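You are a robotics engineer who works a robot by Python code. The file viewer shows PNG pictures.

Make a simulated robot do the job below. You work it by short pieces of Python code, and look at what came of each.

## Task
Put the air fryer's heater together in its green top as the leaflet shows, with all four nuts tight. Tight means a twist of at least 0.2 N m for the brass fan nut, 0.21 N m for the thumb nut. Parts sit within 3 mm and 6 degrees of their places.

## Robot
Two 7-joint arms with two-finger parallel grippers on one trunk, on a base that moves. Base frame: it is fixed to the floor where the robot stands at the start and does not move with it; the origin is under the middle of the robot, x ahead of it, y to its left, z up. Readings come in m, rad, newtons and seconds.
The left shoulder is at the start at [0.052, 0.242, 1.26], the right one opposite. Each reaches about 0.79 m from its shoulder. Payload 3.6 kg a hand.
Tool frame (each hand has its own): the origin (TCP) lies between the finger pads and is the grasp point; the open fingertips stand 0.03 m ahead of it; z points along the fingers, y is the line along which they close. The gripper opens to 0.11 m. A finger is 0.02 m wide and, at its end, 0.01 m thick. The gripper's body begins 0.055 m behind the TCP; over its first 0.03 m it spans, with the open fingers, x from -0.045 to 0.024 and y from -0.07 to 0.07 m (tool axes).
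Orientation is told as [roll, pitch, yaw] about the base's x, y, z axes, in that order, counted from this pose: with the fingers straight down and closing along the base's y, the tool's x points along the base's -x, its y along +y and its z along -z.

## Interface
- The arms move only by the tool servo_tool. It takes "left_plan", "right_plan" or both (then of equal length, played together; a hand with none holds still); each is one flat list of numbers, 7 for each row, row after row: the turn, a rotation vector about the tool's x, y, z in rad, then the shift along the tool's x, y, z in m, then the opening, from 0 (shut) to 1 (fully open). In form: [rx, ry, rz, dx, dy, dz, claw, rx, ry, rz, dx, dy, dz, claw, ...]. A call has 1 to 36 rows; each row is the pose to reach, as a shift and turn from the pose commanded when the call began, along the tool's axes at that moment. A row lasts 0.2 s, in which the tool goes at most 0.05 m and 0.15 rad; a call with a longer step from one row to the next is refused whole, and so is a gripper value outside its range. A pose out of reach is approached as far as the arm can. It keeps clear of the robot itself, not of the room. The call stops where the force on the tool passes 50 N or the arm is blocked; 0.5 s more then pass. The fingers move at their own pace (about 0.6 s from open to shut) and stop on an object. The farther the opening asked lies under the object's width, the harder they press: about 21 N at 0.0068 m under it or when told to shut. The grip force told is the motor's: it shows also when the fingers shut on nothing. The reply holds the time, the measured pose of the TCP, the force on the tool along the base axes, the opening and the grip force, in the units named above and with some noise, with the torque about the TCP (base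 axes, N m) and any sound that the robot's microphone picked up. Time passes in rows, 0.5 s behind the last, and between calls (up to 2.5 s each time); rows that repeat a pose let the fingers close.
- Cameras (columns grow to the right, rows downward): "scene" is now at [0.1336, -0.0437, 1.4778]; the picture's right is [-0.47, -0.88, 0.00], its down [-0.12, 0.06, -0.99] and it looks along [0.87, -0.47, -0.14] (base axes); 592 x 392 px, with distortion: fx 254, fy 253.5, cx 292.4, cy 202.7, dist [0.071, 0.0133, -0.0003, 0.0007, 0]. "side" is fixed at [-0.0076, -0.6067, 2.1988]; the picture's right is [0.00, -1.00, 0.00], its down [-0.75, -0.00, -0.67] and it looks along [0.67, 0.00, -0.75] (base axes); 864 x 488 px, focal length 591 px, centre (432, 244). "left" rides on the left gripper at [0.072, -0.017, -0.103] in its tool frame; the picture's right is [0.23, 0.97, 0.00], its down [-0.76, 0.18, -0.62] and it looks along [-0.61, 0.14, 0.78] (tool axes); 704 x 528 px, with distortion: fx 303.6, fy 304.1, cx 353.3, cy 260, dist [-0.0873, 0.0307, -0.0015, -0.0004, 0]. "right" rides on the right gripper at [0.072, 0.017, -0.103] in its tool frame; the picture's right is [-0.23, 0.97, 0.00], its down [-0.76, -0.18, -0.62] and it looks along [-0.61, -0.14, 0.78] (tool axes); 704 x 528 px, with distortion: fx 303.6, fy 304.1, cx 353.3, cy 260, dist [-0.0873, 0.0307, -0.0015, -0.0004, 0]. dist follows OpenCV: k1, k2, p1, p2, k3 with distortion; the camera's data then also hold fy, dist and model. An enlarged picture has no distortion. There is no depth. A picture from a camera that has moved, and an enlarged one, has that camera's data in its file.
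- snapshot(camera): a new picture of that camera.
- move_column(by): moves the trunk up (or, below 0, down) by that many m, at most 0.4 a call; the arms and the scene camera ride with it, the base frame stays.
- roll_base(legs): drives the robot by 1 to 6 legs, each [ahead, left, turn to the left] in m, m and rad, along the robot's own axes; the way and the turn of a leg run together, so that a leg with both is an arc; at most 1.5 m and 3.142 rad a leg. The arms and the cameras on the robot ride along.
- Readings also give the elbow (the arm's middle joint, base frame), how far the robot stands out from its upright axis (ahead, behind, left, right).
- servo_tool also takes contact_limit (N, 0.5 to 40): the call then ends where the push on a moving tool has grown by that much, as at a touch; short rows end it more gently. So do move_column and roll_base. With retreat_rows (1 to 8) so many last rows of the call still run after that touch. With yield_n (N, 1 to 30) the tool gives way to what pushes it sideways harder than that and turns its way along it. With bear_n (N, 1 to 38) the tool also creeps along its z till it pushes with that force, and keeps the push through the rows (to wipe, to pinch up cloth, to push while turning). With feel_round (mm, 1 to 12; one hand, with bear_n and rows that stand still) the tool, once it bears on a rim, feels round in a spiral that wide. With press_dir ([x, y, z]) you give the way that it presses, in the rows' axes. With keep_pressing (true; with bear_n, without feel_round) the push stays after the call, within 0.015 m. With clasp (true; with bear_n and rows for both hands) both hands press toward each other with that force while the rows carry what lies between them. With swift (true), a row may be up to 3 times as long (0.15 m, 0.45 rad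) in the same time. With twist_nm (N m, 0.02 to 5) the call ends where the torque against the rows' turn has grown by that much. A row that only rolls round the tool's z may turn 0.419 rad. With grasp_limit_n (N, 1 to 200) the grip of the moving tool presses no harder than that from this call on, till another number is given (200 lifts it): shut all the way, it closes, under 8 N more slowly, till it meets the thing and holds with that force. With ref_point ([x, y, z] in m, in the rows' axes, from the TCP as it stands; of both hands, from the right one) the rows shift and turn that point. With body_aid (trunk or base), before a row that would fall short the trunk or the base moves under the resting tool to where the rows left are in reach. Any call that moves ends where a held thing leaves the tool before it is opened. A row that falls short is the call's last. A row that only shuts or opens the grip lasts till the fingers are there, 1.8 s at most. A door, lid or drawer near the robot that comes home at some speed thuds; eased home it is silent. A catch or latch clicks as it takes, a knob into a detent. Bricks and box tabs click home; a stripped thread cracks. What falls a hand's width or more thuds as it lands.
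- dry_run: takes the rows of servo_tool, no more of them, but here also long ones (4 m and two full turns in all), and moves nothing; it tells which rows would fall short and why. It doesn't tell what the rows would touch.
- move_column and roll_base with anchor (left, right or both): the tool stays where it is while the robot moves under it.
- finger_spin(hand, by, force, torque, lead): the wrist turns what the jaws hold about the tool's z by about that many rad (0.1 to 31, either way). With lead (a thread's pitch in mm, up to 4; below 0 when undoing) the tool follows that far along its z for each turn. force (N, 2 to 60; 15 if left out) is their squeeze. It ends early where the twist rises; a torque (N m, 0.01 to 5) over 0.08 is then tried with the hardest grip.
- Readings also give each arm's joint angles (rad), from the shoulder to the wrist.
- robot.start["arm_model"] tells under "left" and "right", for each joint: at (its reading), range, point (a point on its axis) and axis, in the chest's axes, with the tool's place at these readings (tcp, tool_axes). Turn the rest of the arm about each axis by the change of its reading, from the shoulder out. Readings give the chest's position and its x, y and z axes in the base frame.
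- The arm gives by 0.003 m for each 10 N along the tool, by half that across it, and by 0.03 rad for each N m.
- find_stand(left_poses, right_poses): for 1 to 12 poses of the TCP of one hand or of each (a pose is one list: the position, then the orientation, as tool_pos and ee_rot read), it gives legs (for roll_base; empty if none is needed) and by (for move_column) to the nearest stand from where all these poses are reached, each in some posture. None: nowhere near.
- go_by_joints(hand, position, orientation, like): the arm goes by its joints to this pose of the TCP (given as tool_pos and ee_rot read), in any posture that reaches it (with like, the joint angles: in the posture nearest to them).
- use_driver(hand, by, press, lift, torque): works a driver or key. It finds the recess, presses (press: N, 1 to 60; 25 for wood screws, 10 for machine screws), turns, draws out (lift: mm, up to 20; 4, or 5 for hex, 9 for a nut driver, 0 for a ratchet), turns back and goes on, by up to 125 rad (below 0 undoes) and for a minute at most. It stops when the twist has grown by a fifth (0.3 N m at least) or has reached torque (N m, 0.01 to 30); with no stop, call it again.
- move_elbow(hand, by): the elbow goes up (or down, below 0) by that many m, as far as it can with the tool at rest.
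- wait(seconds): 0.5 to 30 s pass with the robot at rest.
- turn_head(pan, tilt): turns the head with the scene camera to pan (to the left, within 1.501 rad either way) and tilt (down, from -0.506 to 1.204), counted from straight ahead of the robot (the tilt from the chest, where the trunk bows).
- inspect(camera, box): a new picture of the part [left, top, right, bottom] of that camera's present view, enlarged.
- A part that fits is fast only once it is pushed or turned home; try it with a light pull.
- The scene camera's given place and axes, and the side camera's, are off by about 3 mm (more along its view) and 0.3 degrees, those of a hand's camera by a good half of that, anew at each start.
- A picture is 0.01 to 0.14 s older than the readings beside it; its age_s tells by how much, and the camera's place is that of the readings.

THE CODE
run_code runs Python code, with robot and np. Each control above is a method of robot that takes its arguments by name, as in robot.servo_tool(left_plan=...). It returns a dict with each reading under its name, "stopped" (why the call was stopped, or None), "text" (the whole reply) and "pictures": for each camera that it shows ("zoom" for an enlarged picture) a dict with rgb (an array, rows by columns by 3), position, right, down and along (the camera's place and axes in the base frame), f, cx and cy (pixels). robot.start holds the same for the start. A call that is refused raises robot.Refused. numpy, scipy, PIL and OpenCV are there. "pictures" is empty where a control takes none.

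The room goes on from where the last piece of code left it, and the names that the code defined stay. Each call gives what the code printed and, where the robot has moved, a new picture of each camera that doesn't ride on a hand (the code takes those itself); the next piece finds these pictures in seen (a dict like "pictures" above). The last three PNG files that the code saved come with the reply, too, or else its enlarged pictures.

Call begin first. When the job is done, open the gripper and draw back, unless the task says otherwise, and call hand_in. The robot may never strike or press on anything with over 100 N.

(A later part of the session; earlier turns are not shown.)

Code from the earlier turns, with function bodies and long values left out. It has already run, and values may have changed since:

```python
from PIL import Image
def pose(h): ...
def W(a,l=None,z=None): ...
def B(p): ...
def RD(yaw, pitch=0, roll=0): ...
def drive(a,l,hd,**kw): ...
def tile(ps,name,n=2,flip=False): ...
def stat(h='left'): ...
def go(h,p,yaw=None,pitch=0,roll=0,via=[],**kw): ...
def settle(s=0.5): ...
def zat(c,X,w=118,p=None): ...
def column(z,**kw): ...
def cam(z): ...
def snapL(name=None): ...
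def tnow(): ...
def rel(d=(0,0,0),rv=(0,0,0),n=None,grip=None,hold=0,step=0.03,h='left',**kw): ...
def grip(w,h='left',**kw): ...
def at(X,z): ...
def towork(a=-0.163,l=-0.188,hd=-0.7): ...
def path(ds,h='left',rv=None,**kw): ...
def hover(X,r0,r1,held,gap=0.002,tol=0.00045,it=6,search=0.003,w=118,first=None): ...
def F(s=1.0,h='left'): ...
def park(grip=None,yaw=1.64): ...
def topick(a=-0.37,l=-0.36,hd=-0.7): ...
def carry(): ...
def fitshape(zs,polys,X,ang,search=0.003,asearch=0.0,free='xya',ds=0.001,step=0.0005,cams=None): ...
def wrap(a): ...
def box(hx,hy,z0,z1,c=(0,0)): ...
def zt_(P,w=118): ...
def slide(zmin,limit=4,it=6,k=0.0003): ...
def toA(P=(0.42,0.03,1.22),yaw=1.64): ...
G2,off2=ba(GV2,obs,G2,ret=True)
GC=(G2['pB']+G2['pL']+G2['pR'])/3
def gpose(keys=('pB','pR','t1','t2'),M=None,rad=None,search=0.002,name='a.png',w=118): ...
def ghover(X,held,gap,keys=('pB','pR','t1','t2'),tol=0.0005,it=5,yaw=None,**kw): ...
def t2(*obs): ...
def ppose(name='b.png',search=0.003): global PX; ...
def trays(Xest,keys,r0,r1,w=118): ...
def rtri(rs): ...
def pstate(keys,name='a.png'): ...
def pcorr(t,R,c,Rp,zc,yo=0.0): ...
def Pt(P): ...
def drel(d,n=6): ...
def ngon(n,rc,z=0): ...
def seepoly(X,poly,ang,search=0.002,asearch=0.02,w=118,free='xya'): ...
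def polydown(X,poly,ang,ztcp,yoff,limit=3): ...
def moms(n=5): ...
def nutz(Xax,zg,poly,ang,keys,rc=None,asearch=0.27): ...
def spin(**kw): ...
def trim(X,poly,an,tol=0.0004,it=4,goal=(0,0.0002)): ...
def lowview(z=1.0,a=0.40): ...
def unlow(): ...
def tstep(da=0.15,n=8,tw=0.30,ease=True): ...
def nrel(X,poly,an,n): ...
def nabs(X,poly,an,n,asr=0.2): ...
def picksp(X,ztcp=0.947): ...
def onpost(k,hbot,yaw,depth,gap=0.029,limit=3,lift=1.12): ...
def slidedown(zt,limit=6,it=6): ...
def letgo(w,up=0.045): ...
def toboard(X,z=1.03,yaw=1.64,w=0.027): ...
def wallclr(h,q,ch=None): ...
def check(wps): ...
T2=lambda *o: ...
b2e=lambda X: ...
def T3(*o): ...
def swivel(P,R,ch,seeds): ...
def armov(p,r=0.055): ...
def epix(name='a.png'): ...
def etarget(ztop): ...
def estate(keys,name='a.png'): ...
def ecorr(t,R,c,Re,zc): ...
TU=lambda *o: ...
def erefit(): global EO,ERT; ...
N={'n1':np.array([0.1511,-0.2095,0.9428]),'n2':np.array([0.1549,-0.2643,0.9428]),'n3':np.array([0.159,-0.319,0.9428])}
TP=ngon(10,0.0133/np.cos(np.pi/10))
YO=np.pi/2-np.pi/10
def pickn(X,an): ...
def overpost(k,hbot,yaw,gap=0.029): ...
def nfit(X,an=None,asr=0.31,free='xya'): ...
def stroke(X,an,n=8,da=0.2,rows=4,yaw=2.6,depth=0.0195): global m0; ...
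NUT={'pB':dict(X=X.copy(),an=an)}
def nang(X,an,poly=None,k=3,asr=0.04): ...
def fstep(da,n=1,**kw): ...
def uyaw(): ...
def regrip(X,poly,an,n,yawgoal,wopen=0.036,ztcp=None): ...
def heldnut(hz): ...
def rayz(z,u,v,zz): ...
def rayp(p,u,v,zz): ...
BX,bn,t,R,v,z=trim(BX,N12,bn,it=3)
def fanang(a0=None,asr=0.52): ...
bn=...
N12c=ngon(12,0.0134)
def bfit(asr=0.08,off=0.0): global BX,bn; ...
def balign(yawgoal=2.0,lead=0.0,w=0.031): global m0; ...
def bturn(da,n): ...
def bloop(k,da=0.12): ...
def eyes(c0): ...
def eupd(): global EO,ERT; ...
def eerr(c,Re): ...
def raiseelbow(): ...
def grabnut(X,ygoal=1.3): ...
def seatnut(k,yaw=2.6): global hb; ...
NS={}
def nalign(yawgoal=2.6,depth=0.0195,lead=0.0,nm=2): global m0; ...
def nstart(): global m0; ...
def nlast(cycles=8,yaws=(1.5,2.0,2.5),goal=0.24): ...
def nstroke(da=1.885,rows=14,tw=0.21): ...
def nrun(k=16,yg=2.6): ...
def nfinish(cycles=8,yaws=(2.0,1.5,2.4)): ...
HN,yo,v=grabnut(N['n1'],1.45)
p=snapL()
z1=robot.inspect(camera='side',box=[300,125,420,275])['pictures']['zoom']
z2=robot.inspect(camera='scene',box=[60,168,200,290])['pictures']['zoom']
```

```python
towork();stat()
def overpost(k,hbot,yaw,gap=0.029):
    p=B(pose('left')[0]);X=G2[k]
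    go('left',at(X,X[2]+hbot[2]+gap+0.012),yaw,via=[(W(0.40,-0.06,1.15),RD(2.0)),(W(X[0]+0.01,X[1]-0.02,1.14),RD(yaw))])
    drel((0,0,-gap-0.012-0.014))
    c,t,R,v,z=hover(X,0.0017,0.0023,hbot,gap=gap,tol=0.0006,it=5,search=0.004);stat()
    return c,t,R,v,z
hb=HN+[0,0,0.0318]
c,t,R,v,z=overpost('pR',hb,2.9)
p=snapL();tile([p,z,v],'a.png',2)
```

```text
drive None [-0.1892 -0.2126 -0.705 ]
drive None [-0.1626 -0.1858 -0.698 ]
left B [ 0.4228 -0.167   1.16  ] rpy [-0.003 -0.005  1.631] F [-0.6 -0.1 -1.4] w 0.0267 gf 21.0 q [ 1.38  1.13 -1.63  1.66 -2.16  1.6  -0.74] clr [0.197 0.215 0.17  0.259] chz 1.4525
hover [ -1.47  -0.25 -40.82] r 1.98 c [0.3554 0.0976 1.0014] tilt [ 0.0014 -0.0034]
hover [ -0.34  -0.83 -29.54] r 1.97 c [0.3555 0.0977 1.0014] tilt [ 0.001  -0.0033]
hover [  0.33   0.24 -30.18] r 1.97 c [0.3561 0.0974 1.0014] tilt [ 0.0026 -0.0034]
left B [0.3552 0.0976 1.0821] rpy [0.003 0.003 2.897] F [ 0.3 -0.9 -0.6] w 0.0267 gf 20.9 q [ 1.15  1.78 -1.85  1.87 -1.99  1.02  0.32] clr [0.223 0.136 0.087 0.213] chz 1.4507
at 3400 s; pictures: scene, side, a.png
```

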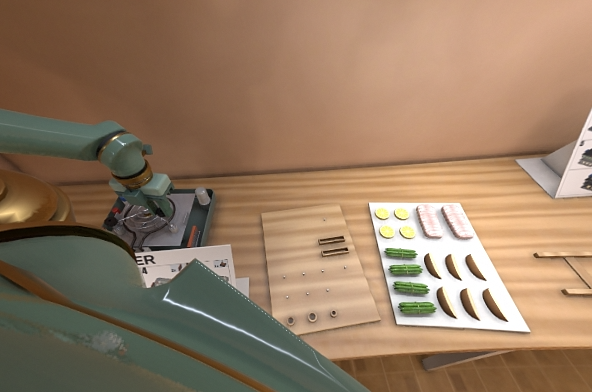

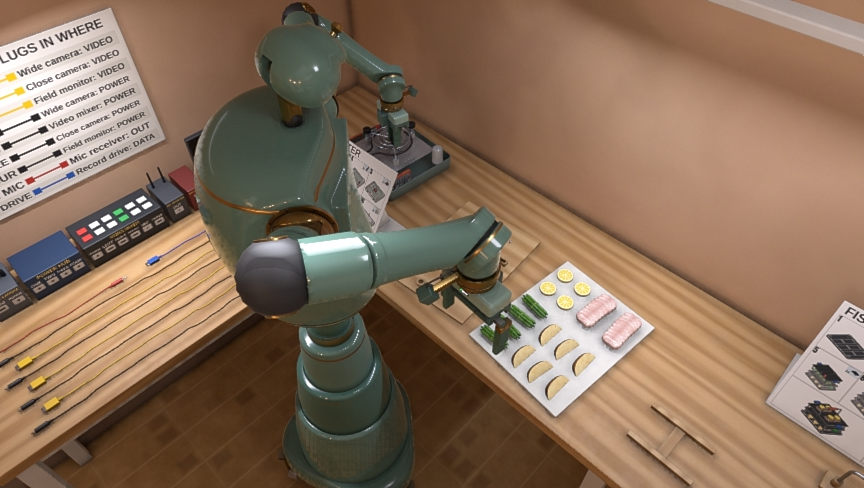

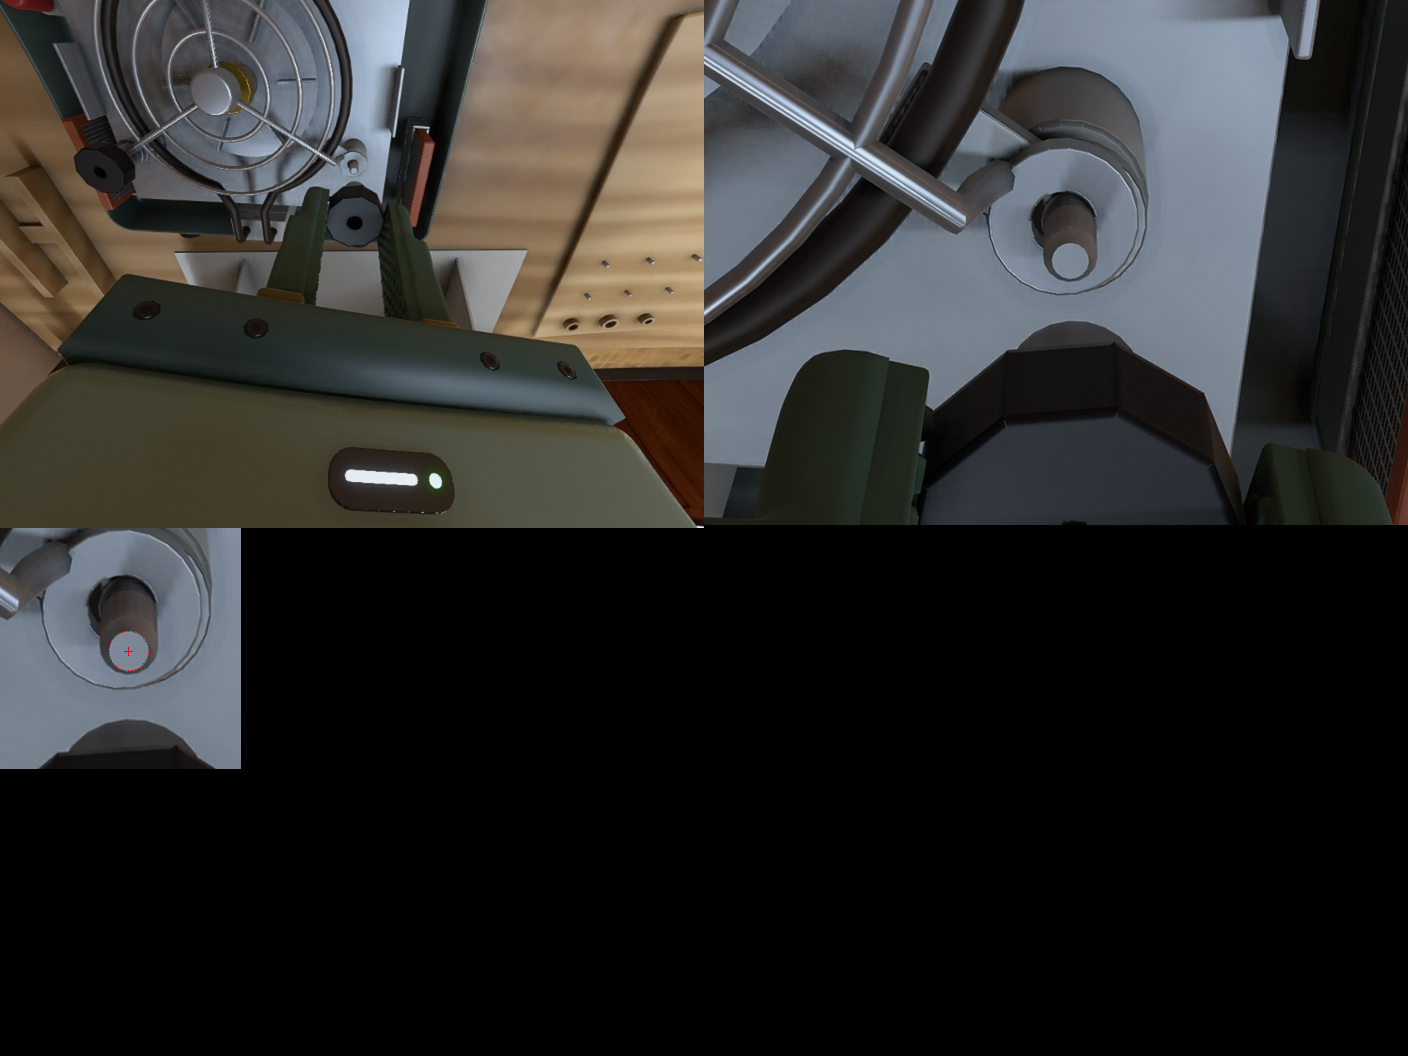

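```python
d=c-(t+R@hb);z0=t[2]+d[2]
rel((d[0],d[1],d[2]+0.003),n=4,contact_limit=3)
for i in range(4):
    r=rel((0,0,z0-0.008-tnow()[0][2]),n=12,contact_limit=4);f=F(0.8);sunk=z0-tnow()[0][2];print('sunk %.1f'%(sunk*1000),f.round(1))
    if sunk>0.0042: break
    u=f[:2]/max(np.linalg.norm(f[:2]),0.3)*0.0008
    path([(u[0],u[1],0.0012),(u[0],u[1],0.0006)])
stat();assert sunk>0.0042
t=tnow()[0];check([(t,2.0),(t,1.0)])
ok=nstart();print(ok)
if ok: nrun(6,2.9)
Image.fromarray(NS['vis']).save('a.png');stat()
```

```text
STOPPED: stopped in row 12 (left hand): the force on the tool changed by as much as was asked; the commanded pose now l
sunk 7.3 [-0.4  0.2  1. ]
left B [0.3553 0.0983 1.0452] rpy [0.003 0.002 2.897] F [-0.7  1.   0.9] w 0.0267 gf 20.8 q [ 1.11  1.69 -1.92  1.79 -1.96  0.89  0.39] clr [0.211 0.119 0.08  0.214] chz 1.4507
(array([0.3561, 0.0982, 1.0445]), 1.0) every row is in reach [0.211 0.12  0.08  0.103] [0.303 0.186] [ 1.04  1.68 -1.85  1.79 -1.95  0.88 -1.51] elbow [0.21 0.23 1.45] wrist [0.36 0.1  1.23]
tool 1.88 nut 1.88 tot 1.88 m1 0.07 m2 0.03 [2.1 0.4 1. ] z 1.0451 0.0267 ch 1.451
STOPPED: stopped in row 2 (left hand): the force on the tool changed by as much as was asked; the commanded pose now li
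pull [ 1.9 -0.3 -1.8] 4.9586709346627345e-05
True
tool 1.89 nut 1.89 tot 3.77 m1 0.04 m2 0.03 [2.7 1.7 0. ] z 1.0446 0.0268 ch 1.446
tool 1.89 nut 1.90 tot 5.67 m1 0.07 m2 0.06 [4.  4.3 0. ] z 1.0439 0.0265 ch 1.442
tool 1.89 nut 1.89 tot 7.56 m1 0.04 m2 -0.01 [4.1 3.  1.3] z 1.0452 0.0268 ch 1.441
tool 1.89 nut 1.95 tot 9.51 m1 0.01 m2 0.03 [3.9 3.5 0. ] z 1.0430 0.0269 ch 1.439
tool 1.89 nut 1.89 tot 11.40 m1 0.04 m2 0.01 [3.2 1.9 0.3] z 1.0427 0.0269 ch 1.439
tool 1.89 nut 1.88 tot 13.27 m1 0.05 m2 0.03 [4.3 2.3 1.5] z 1.0426 0.0267 ch 1.438
left B [0.357  0.0982 1.0428] rpy [-0.003  0.002  0.992] F [4.5 1.2 1.3] w 0.0267 gf 20.7 q [ 0.56  1.71 -1.4   1.82 -1.89  0.83 -1.5 ] clr [0.214 0.122 0.082 0.104] chz 1.4379
at 3490 s; pictures: scene, side, a.png
```

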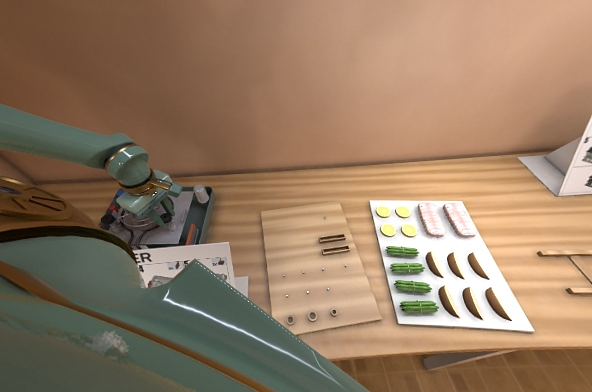

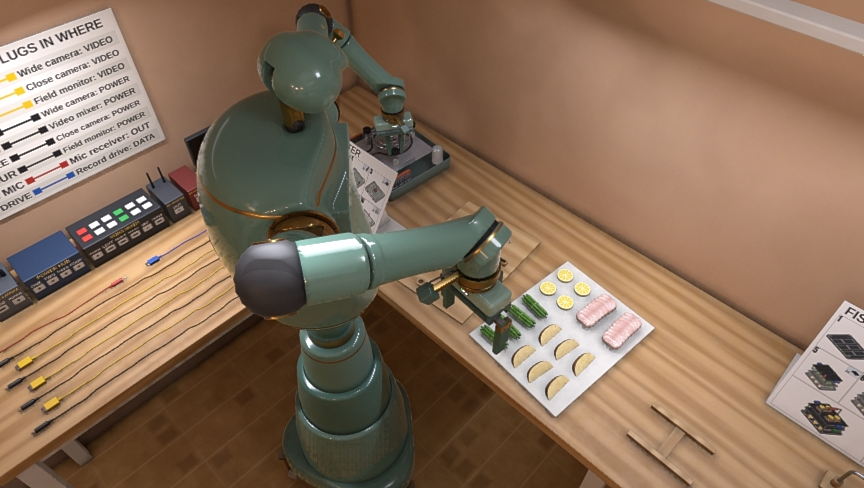

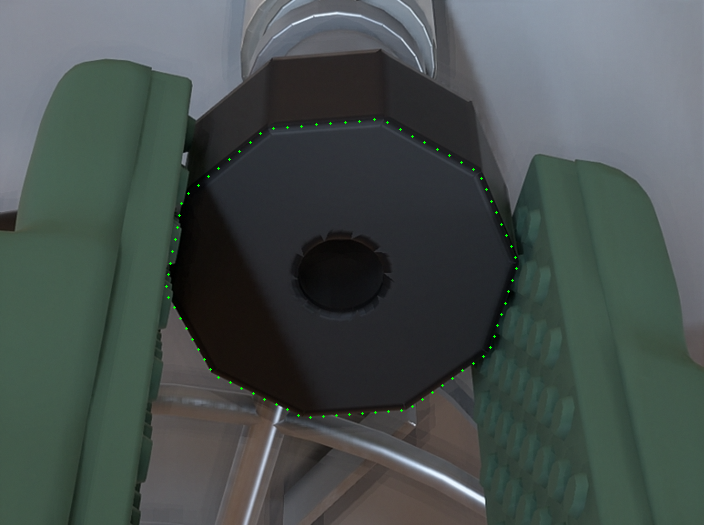

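```python
grip(0.036);settle(0.5);r=rel((0,0,0.03),n=4,contact_limit=3)
column(1.458,anchor='left');stat()
t=tnow()[0];X=NS['X'];r=rel((X[0]-t[0],X[1]-t[1],1.058-t[2]),n=3,contact_limit=3);settle()
NS['X'],NS['an'],t,R,v,z=seepoly(NS['X'],TP,NS['an']);d=NS['X']-t;print(d*1000)
r=rel((d[0],d[1],d[2]+0.0198),n=4,contact_limit=3)
nrun(9,2.9)
Image.fromarray(NS['vis']).save('a.png');stat()
```

```text
left B [0.3545 0.0986 1.0742] rpy [-0.001  0.001  0.991] F [ 0.2 -0.2  0.6] w 0.0358 gf 0.2 q [ 0.56  1.74 -1.38  1.84 -1.89  0.85 -1.51] clr [0.239 0.136 0.085 0.098] chz 1.4574
[ -1.0084   0.8485 -33.0562]
tool 1.89 nut 1.92 tot 15.20 m1 0.03 m2 -0.07 [-0.6 -0.2  0.9] z 1.0429 0.0268 ch 1.457
tool 1.89 nut 1.88 tot 17.08 m1 0.04 m2 -0.03 [ 2.4 -0.8 -0.3] z 1.0426 0.0266 ch 1.457
tool 1.89 nut 1.89 tot 18.97 m1 0.03 m2 0.05 [ 5.1 -0.7  0.3] z 1.0415 0.0268 ch 1.455
tool 1.88 nut 1.88 tot 20.85 m1 0.03 m2 -0.04 [ 2.4 -0.3  0. ] z 1.0411 0.0264 ch 1.457
tool 1.88 nut 1.88 tot 22.73 m1 0.07 m2 0.06 [ 3.5  1.8 -3.2] z 1.0417 0.0265 ch 1.457
tool 1.88 nut 1.90 tot 24.64 m1 0.13 m2 0.01 [-1.4  0.2 -0.6] z 1.0432 0.0264 ch 1.458
STOPPED: stopped in row 14 (left hand): the torque grew by the amount asked; the commanded pose is now the measured one
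tool 1.72 nut 1.64 tot 26.28 m1 -0.11 m2 -0.07 [-0.4  0.4  1.3] z 1.0416 0.0266 ch 1.458
left B [0.3572 0.0979 1.0422] rpy [0.    0.001 1.155] F [-0.1  0.4  0.3] w 0.0266 gf 20.9 q [ 0.04  1.68 -0.96  1.77 -1.86  0.73 -1.28] clr [0.23  0.124 0.08  0.112] chz 1.4578
at 3592 s; pictures: scene, side, a.png
```

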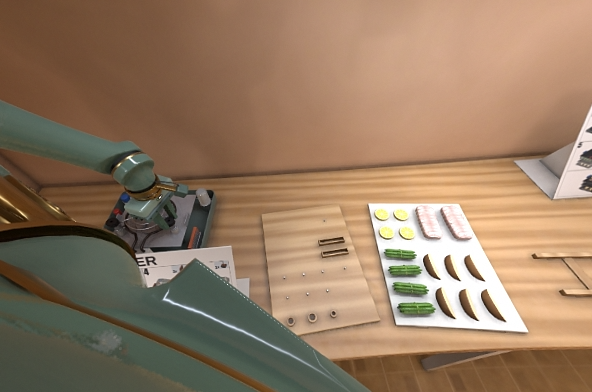

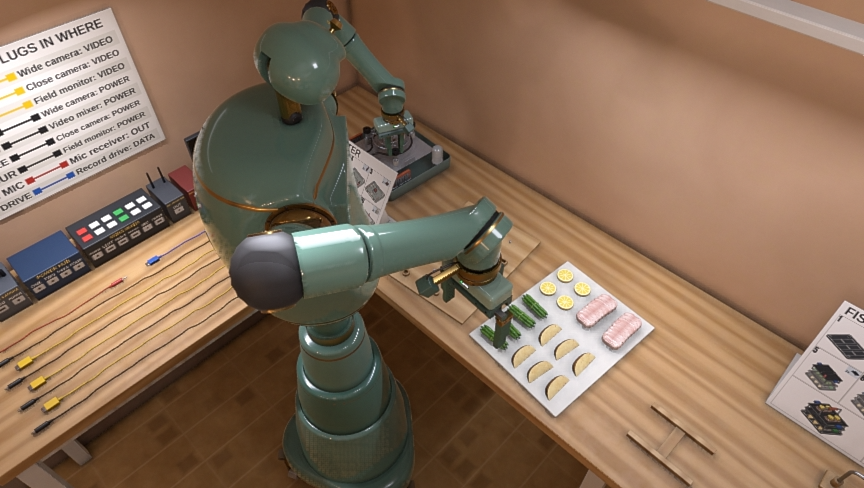

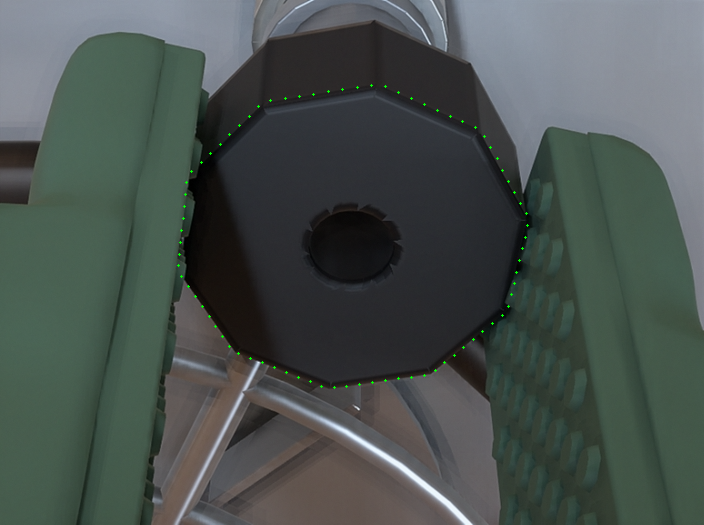

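```python
ok=nfinish(10);print(ok);stat()
z=zat('left',NS['X'],118);Xn,a2,vis=fitshape(z,TP,NS['X'],NS['an'],search=0.001,asearch=0.02,free='xya',ds=0.001);Image.fromarray(vis[0]).save('a.png')
```

```text
nut 0.283 tot 26.561 peak 0.13 [(0.1, 0.08), (0.13, 0.02), (0.14, 0.06), (0.13, 0.09), (0.06, 0.03), (0.18, 0.08)] 0.0268
nut 0.141 tot 26.702 peak 0.15 [(0.08, 0.05), (0.15, 0.14), (0.18, 0.12), (0.11, 0.09)] 0.0266
nut 0.030 tot 26.732 peak 0.15 [(0.1, 0.08), (0.17, 0.13)] 0.0265
nut 0.107 tot 26.839 peak 0.15 [(0.12, 0.1), (0.15, 0.09), (0.18, 0.09), (0.23, 0.08)] 0.0265
nut 0.126 tot 26.965 peak 0.17 [(0.23, 0.09), (0.23, 0.12), (0.07, 0.07), (0.14, 0.1)] 0.0269
nut 0.344 tot 27.309 peak 0.16 [(0.17, 0.09), (0.19, 0.06), (0.19, 0.11), (0.25, 0.07), (0.19, -0.0), (0.13, 0.09), (0.18, 0.12)] 0.0269
nut -0.004 tot 27.305 peak 0.29 [(0.3, 0.27), (0.21, 0.23)] 0.0271
nut 0.010 tot 27.316 peak 0.22 [(0.08, 0.1), (0.19, 0.25)] 0.0262
True
left B [0.3564 0.0975 1.0425] rpy [ 0.002 -0.002  1.378] F [ 2.  -0.8 -1.1] w 0.0262 gf 20.7 q [-0.    1.68 -0.92  1.77 -1.85  0.74 -1.06] clr [0.23  0.125 0.08  0.129] chz 1.4578
at 3713 s; pictures: scene, side, a.png
```

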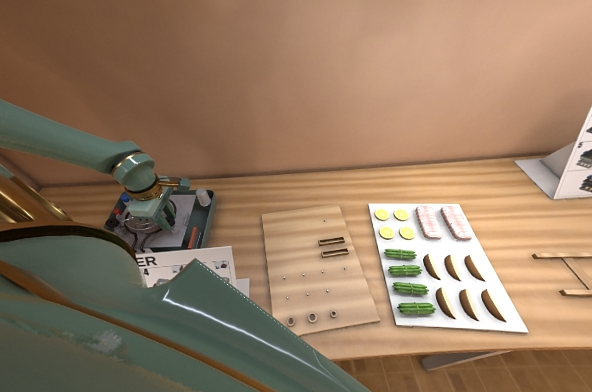

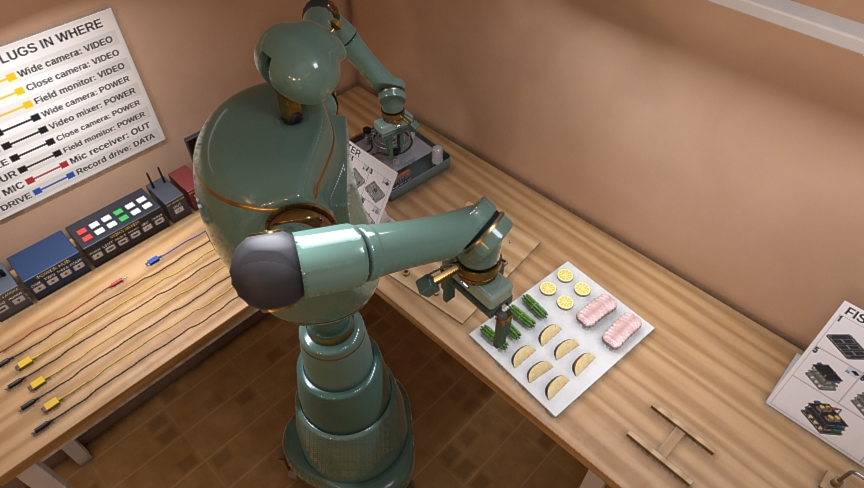

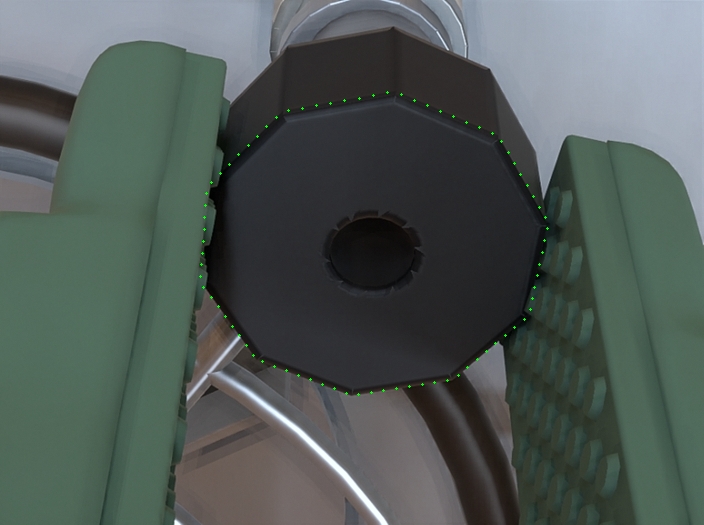

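```python
ok=nlast(6,yaws=(2.0,2.5,1.5));print(ok)
letgo(0.036,up=0.06);settle()
NUT['pR']=dict(X=NS['X'].copy(),an=nang(NS['X'],NS['an'],k=2));print(NUT['pR'],NS['an']);stat()
p=snapL();z=zat('left',NS['X'],118,cam(p));tile([p,z],'a.png',2)
```

```text
nut -0.009 tot 27.306 peak 0.285 [(0.15, 0.22), (0.3, 0.3), (0.32, 0.22), (0.22, 0.23), (0.26, 0.24), (0.24, 0.17)] 0.027 [2.1 0.8 1.4]
True
{'X': array([0.3562, 0.0971, 1.0236]), 'an': -25.530437935953067} -25.529271847476167
left B [0.3556 0.0986 1.1013] rpy [-0.002  0.001  2.009] F [ 0.1 -0.2 -1.1] w 0.0359 gf 0.1 q [ 0.1   1.85 -0.99  1.9  -1.73  0.75 -0.48] clr [0.261 0.153 0.092 0.174] chz 1.4589
at 3733 s; pictures: scene, side, a.png
```

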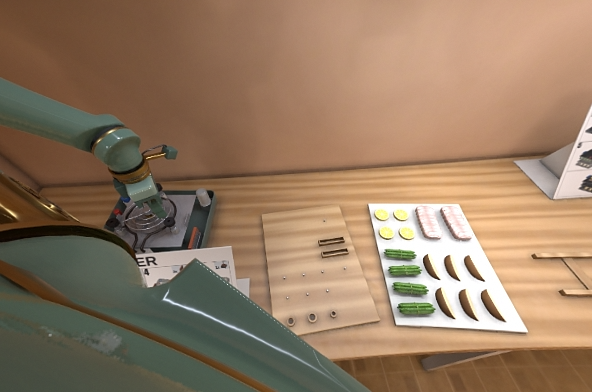

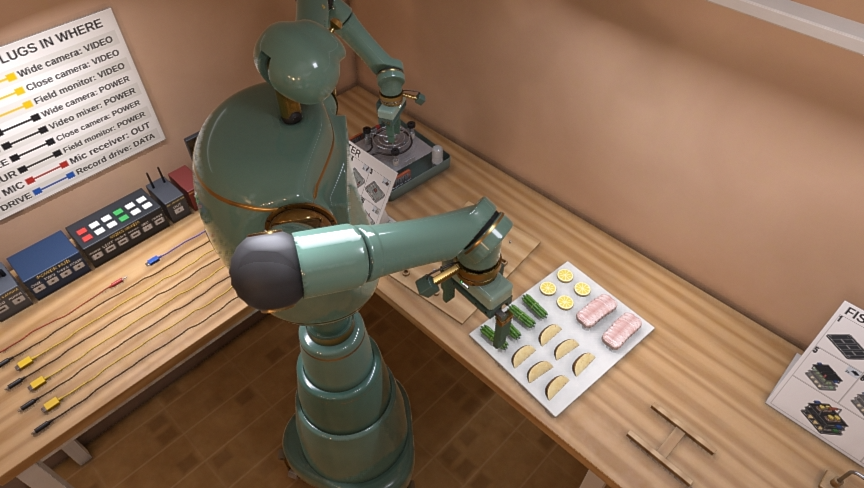

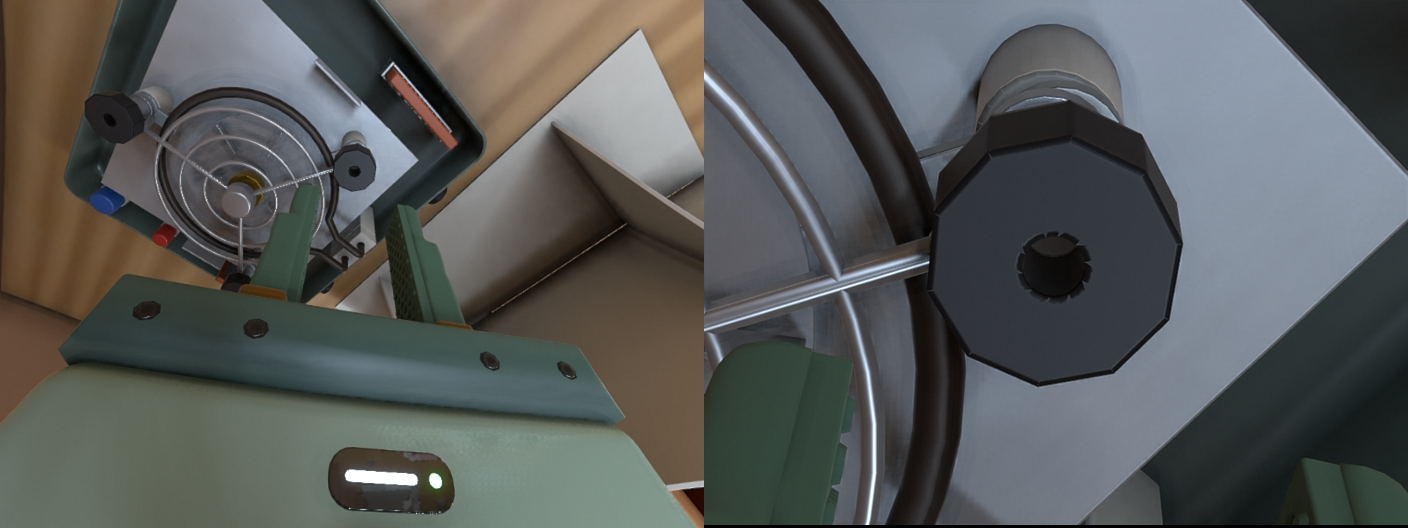

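```python
X=NUT['pL']['X'].copy();an=NUT['pL']['an']
y=an+YO;y=y+(np.pi/5)*np.round((2.1-y)/(np.pi/5))
go('left',at(X,1.075),y,via=[(W(0.36,0.10,1.12),None),(W(X[0],X[1],1.12),RD(y))],grip=0.038/0.11)
X,an2,t,R,v,z=polydown(X,TP,an,1.0435,y-an);print('angle change since',an2-an)
NS.update(X=X,an=an2,tot=0.0)
ok=nfinish(6,yaws=(2.1,1.5,2.6));print(ok)
ok=nlast(6,yaws=(2.0,2.5,1.5));print(ok)
letgo(0.036,up=0.06);settle()
NUT['pL']=dict(X=NS['X'].copy(),an=nang(NS['X'],NS['an'],k=2));print(NUT['pL'],NS['an']);stat()
p=snapL();z=zat('left',NS['X'],118,cam(p));tile([p,z],'a.png',2)
```

```text
in tool [-0.28  0.4  21.26] dyaw -0.006 [0.3693 0.2441 1.045 ] [-0.1 -0.4  0.1]
angle change since 0.0050133500429208055
nut -0.003 tot -0.003 peak 0.30 [(0.32, 0.27), (0.23, 0.22)] 0.0269
nut 0.024 tot 0.021 peak 0.17 [(0.14, 0.14), (0.18, 0.17)] 0.0265
nut -0.018 tot 0.003 peak 0.27 [(0.27, 0.27), (0.1, 0.04)] 0.0264
nut -0.021 tot -0.018 peak 0.29 [(0.3, 0.28)] 0.027
nut 0.012 tot -0.006 peak 0.20 [(0.09, 0.09), (0.21, 0.19)] 0.0264
nut 0.019 tot 0.014 peak 0.29 [(0.3, 0.29), (0.12, 0.13)] 0.0264
False
nut 0.013 tot 0.027 peak 0.285 [(0.3, 0.24), (0.31, 0.29), (0.29, 0.25), (0.27, 0.22), (0.25, 0.26), (0.25, 0.2)] 0.0272 [ 2.2  1.7 -0.1]
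True
{'X': array([0.3699, 0.2444, 1.0237]), 'an': -13.608242174139487} -13.627649688362975
left B [0.3671 0.2451 1.1019] rpy [0.002 0.    1.999] F [-0.5  0.9  0.5] w 0.036 gf 0.0 q [ 0.31  1.89 -1.42  1.55 -1.09  0.66 -1.28] clr [0.263 0.162 0.102 0.185] chz 1.4572
at 3829 s; pictures: scene, side, a.png
```

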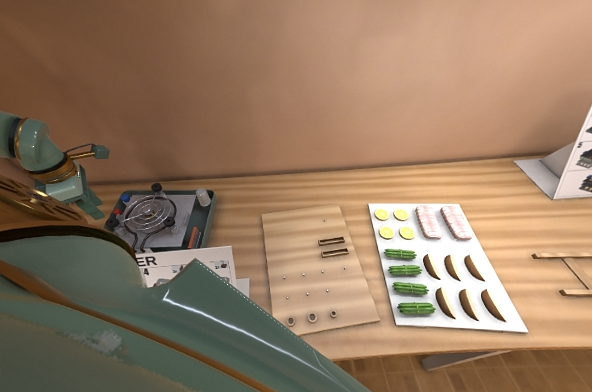

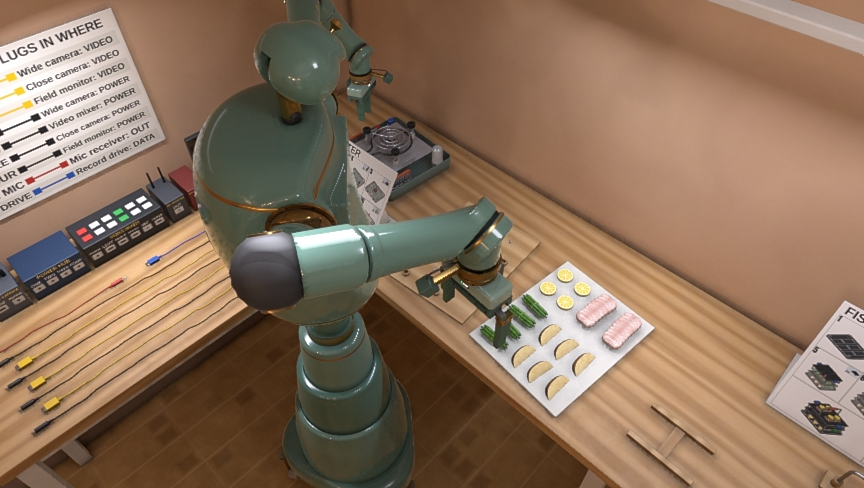

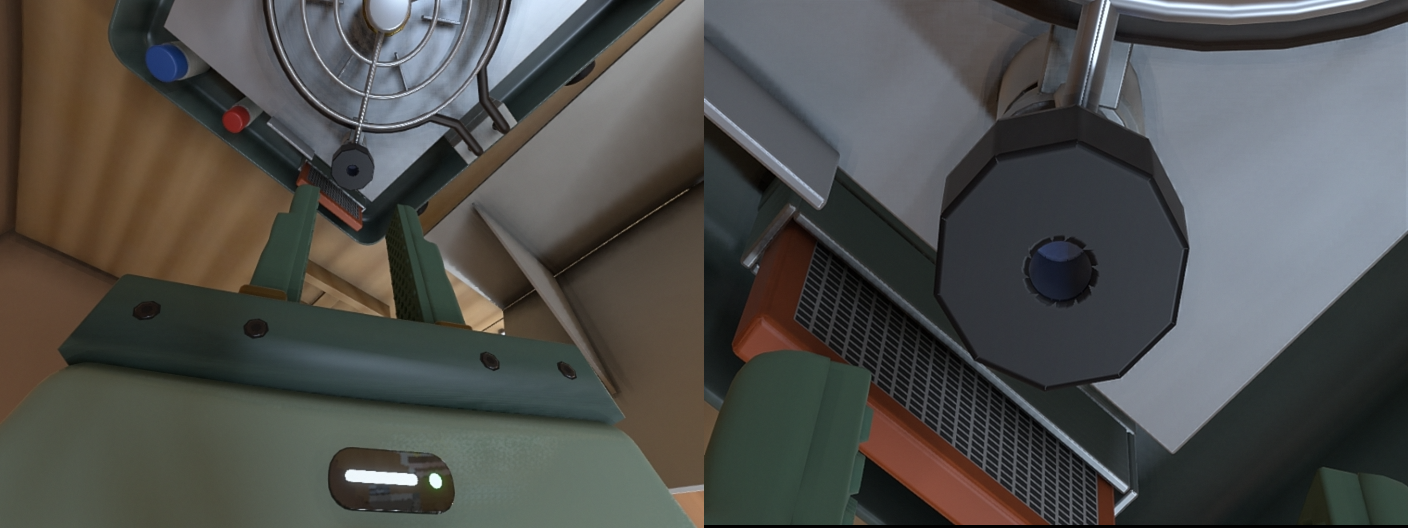

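```python
go('left',(0.405,0.168,1.13),1.645,via=[(W(0.37,0.245,1.13),None)],grip=1.0);settle()
p=snapL();vs=[]
for k in ('pB','pL','pR'):
    z=zat('left',NUT[k]['X'],90,cam(p))
    if z is None: continue
    Xn,a2,vis=fitshape(z,TP,NUT[k]['X'],NUT[k]['an'],search=0.002,asearch=0.1,free='xya',ds=0.001);print(k,Xn,'%.3f'%(a2-NUT[k]['an']));vs.append(vis[0])
z=zat('left',BX,90,cam(p));Xq,aq,vis=fitshape(z,N12c,BX,bn,search=0.0015,asearch=0.1,free='xya',ds=0.0007);print('brass',Xq,aq-bn);vs.append(vis[0])
tile(vs,'b.png',2)
go('left',(0.405,0.185,1.21),1.645);settle();ptop=snapL();ztop=zat('left',at(GC,0.97),420,cam(ptop))
go('left',(0.40,0.0,1.16),np.pi/2,via=[(W(0.405,0.10,1.18),None)])
lowview(1.0)
p=snapL();zs=[zat('left',at(GC,0.985),200,cam(p))]+[zat('left',at(G2[k],0.997),70,cam(p)) for k in ('pB','pL','pR')];tile([z for z in zs if z is not None],'c.png',2,flip=True)
unlow();stat();tile([ptop,ztop],'a.png',2,flip=True)
```

```text
pB [0.4887 0.1597 1.0236] 0.002
pL [0.3692 0.2428 1.0237] -0.011
pR [0.3569 0.0977 1.0236] -0.007
brass [0.4047 0.1674 0.9998] 0.0225106764244698
left B [ 0.4031 -0.101   1.0016] rpy [ 0.    -0.799  1.568] F [0.1 0.1 1. ] w 0.1104 gf 0.0 q [ 1.11  0.63 -1.9   1.03 -2.54  1.97 -0.93] clr [0.126 0.118 0.119 0.203] chz 1.4565
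left B [0.397  0.0007 1.1505] rpy [-0.006  0.003  1.569] F [-0.1  0.3  0. ] w 0.036 gf 0.1 q [ 1.33  1.6  -1.7   1.88 -2.09  1.41 -0.98] clr [0.214 0.196 0.137 0.196] chz 1.4558
at 3839 s; pictures: scene, side, b.png, c.png, a.png
```

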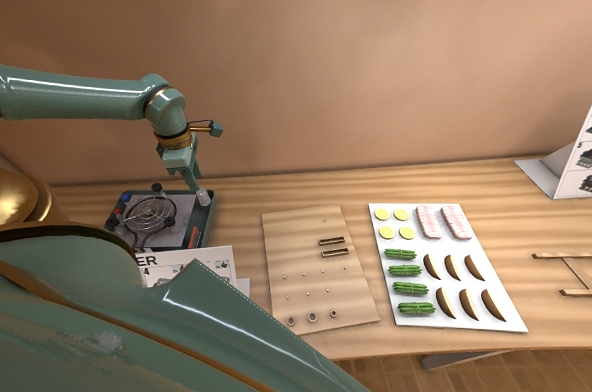

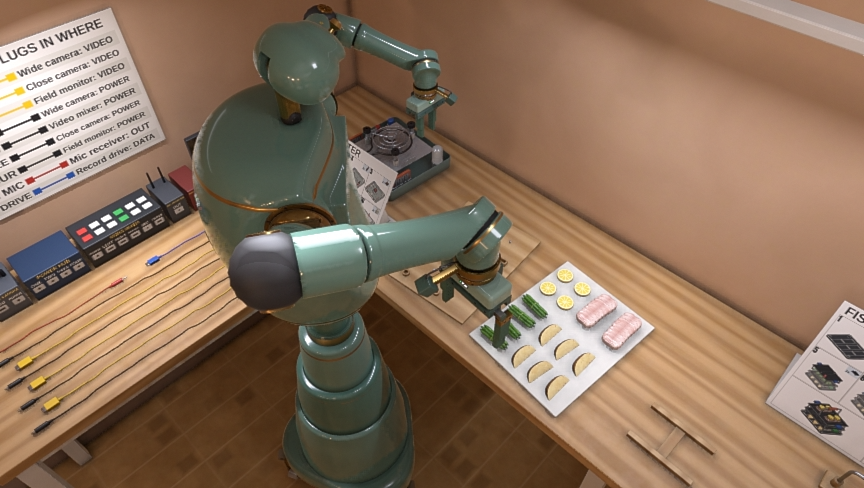

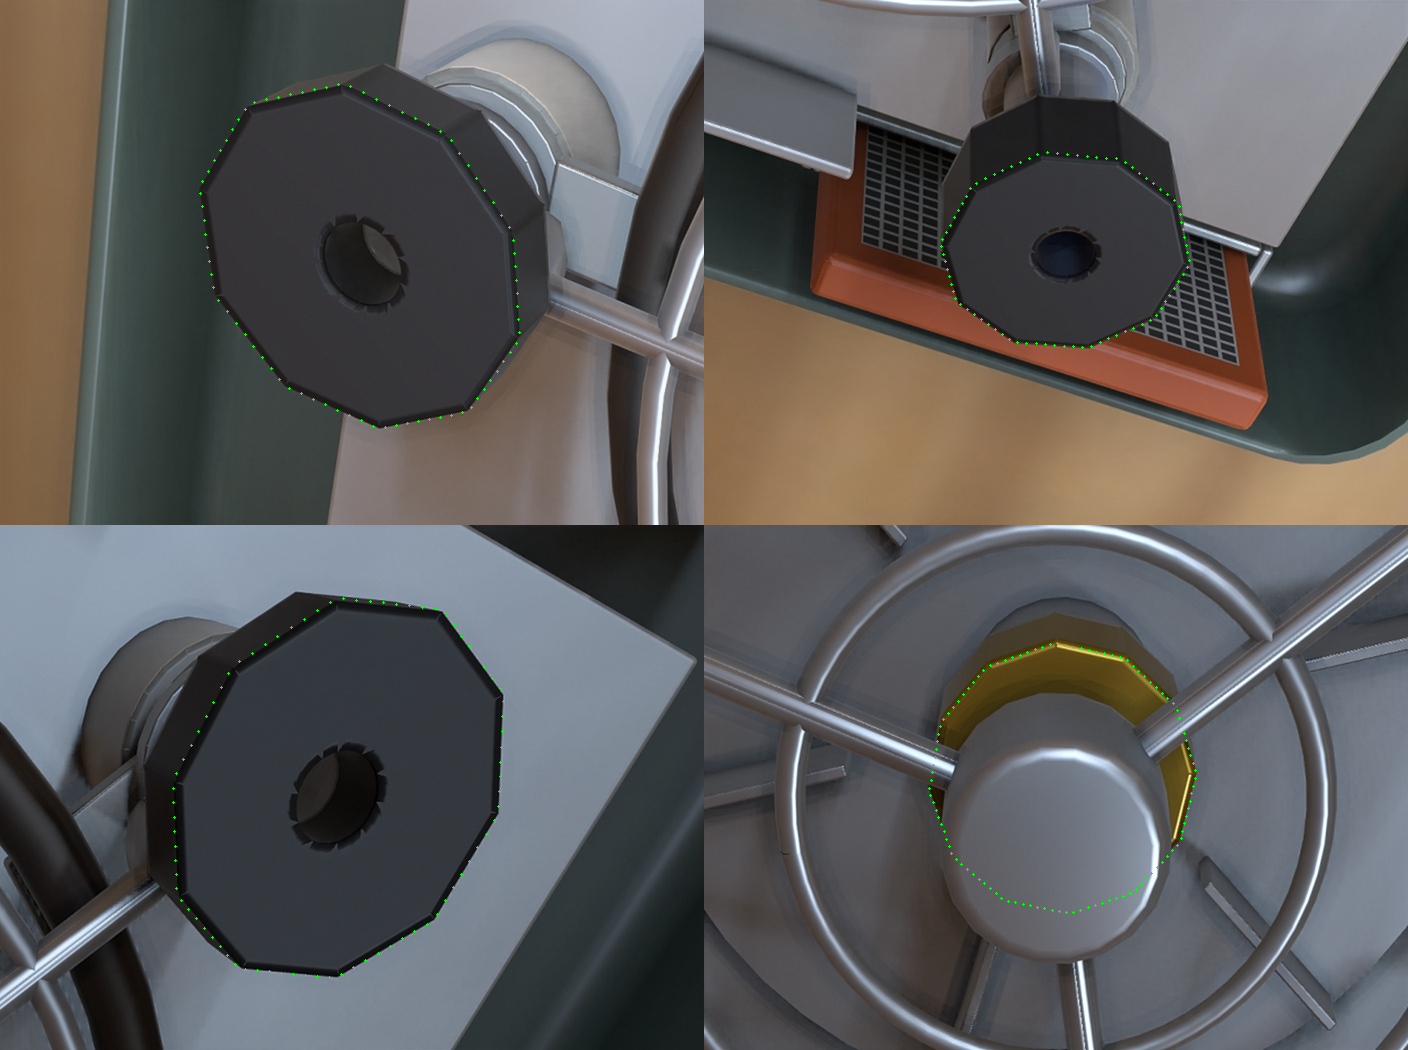

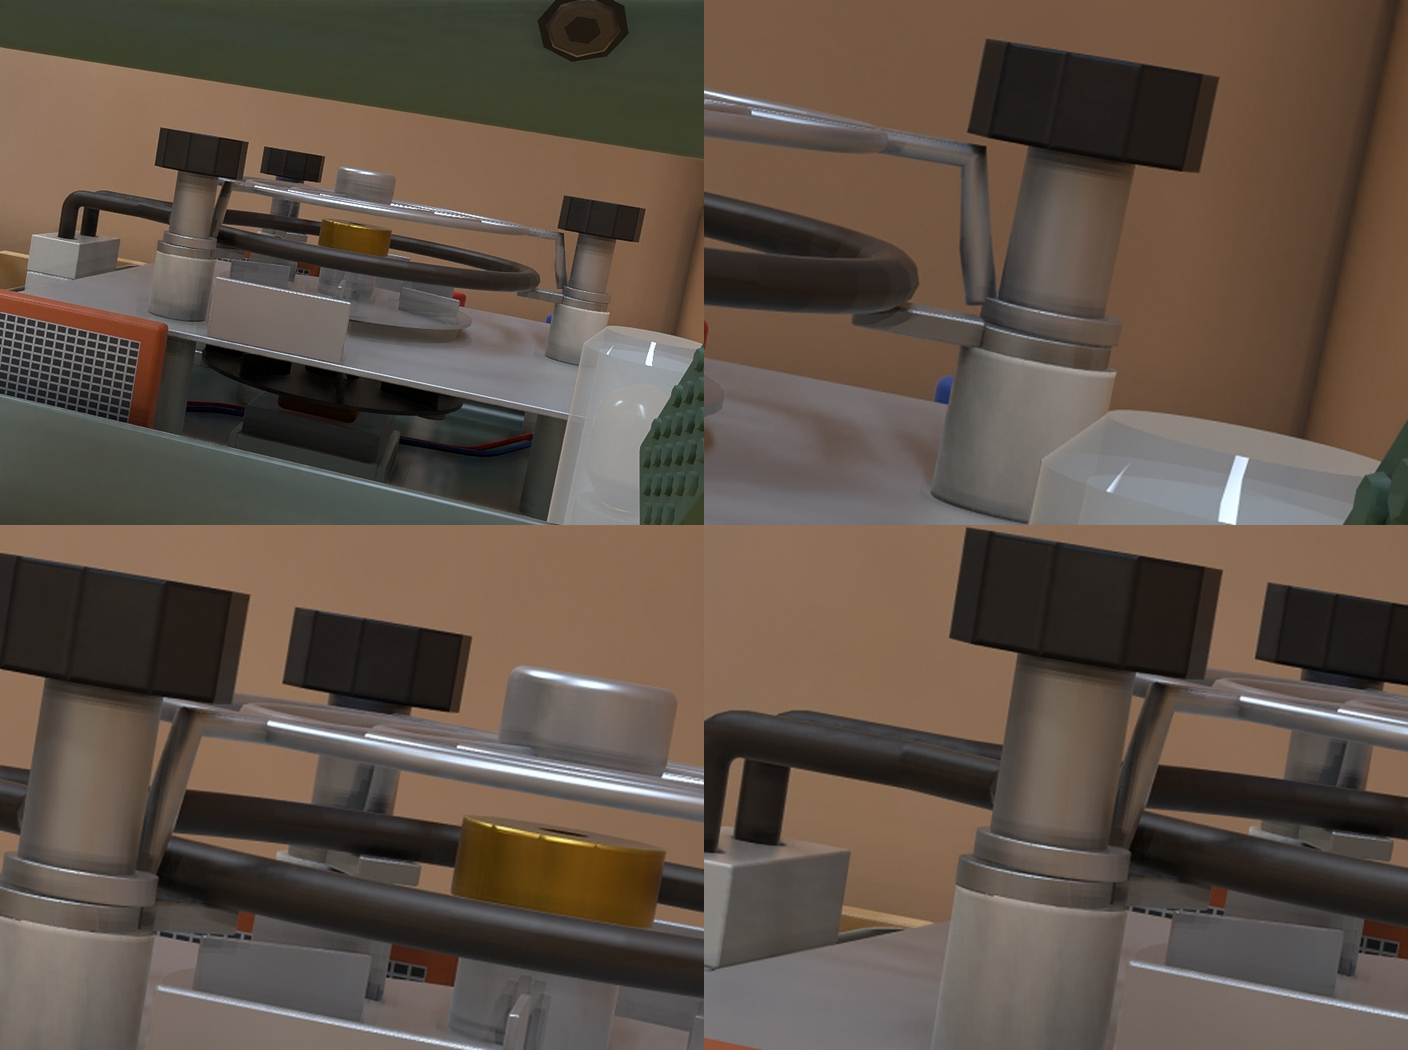

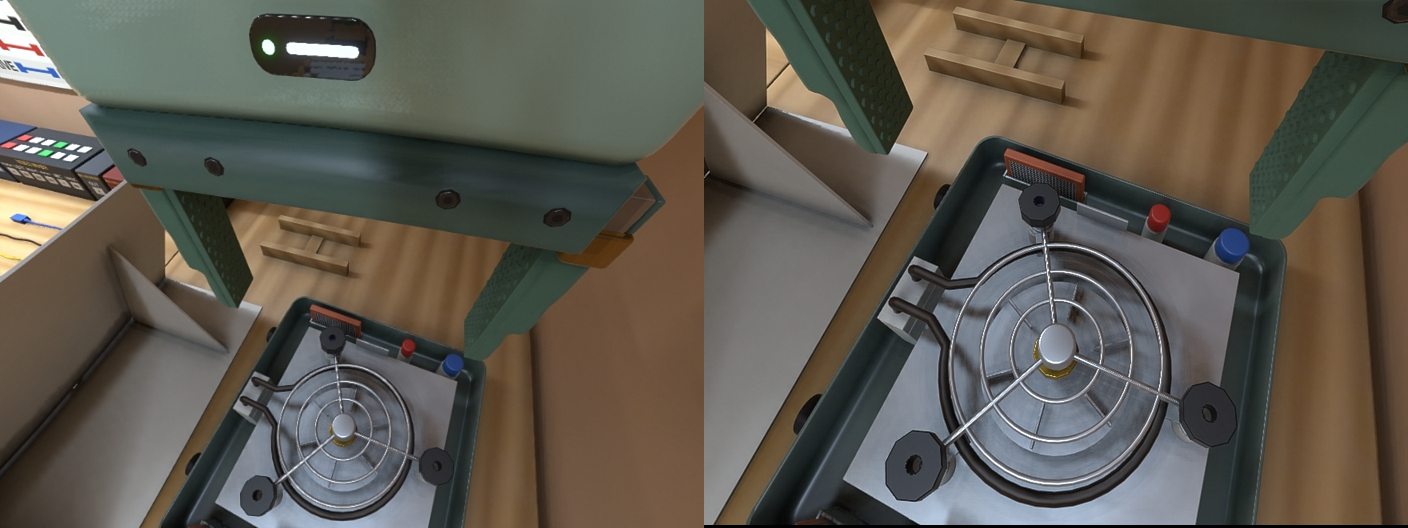

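```python
park(grip=1.0);drive(-0.37,-0.36,-0.7);settle(2);stat();stat('right')
z1=robot.inspect(camera='side',box=[330,100,490,215])['pictures']['zoom']
z2=robot.inspect(camera='scene',box=[60,130,200,215])['pictures']['zoom']
tile([z1,z2],'a.png',2)
```

```text
drive None [-0.3649 -0.3573 -0.705 ]
left B [ 0.1959 -0.3241  1.1473] rpy [-0.    -0.001  1.638] F [ 0.5 -1.1 -0.3] w 0.1099 gf 0.1 q [ 1.34  1.19 -1.64  1.76 -2.17  1.55 -0.66] clr [0.2   0.164 0.134 0.265] chz 1.4561
right B [-0.3704 -0.8255  1.4185] rpy [-0.002 -0.003 -0.098] F [-0.1 -0.4  0.8] w 0.1101 gf 0.2 q [ 0.08  2.35  0.04  2.15  2.74 -1.49  0.28] clr [0.805 0.945 0.852 0.972] chz 1.4561
at 3846 s; pictures: scene, side, a.png
```

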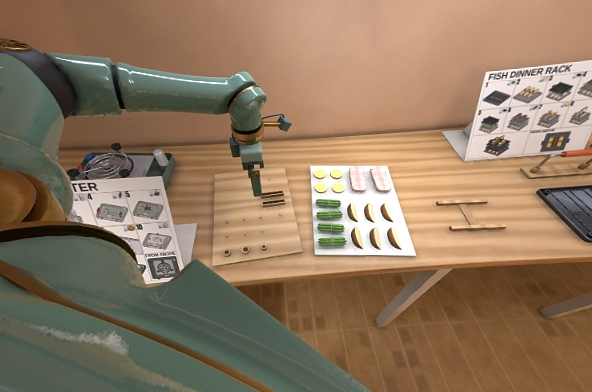

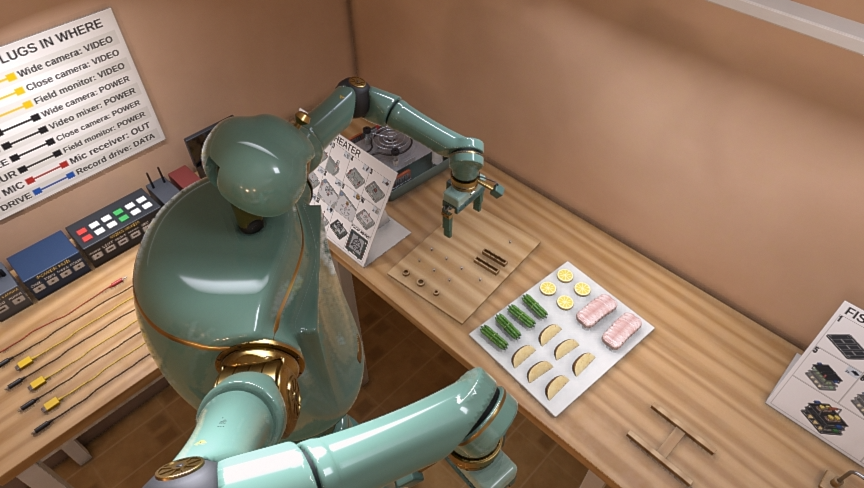

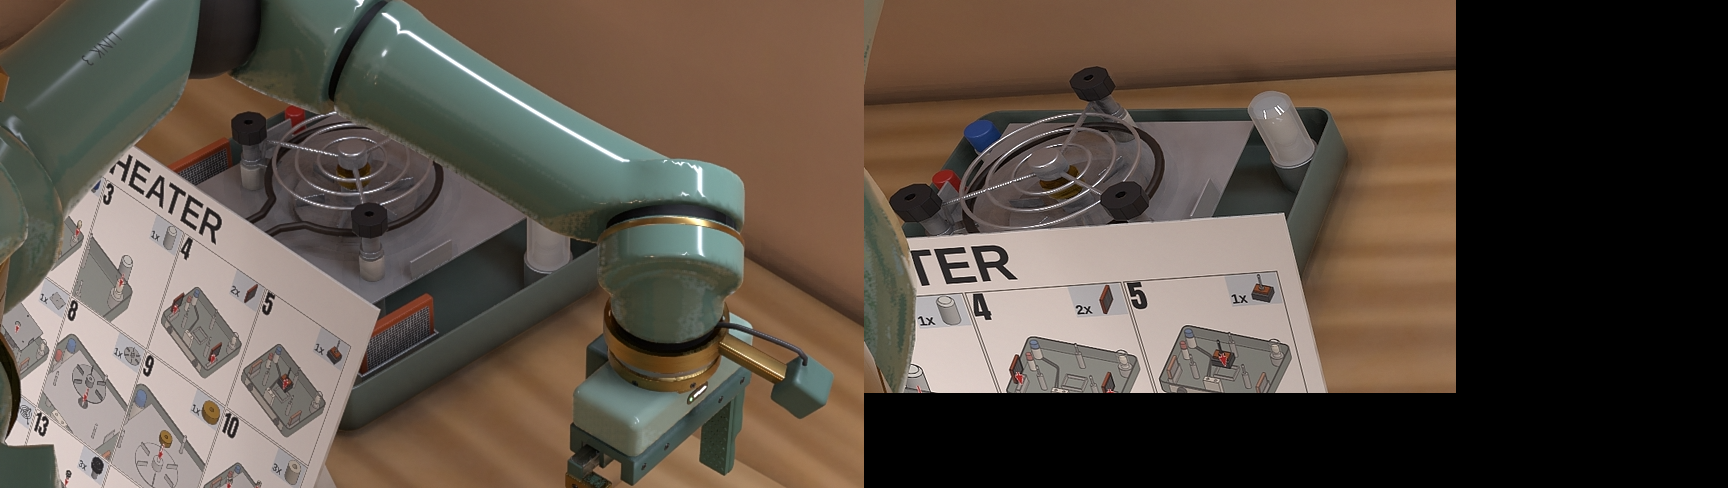

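Request:
hand_in()

```text
Handed in.
```

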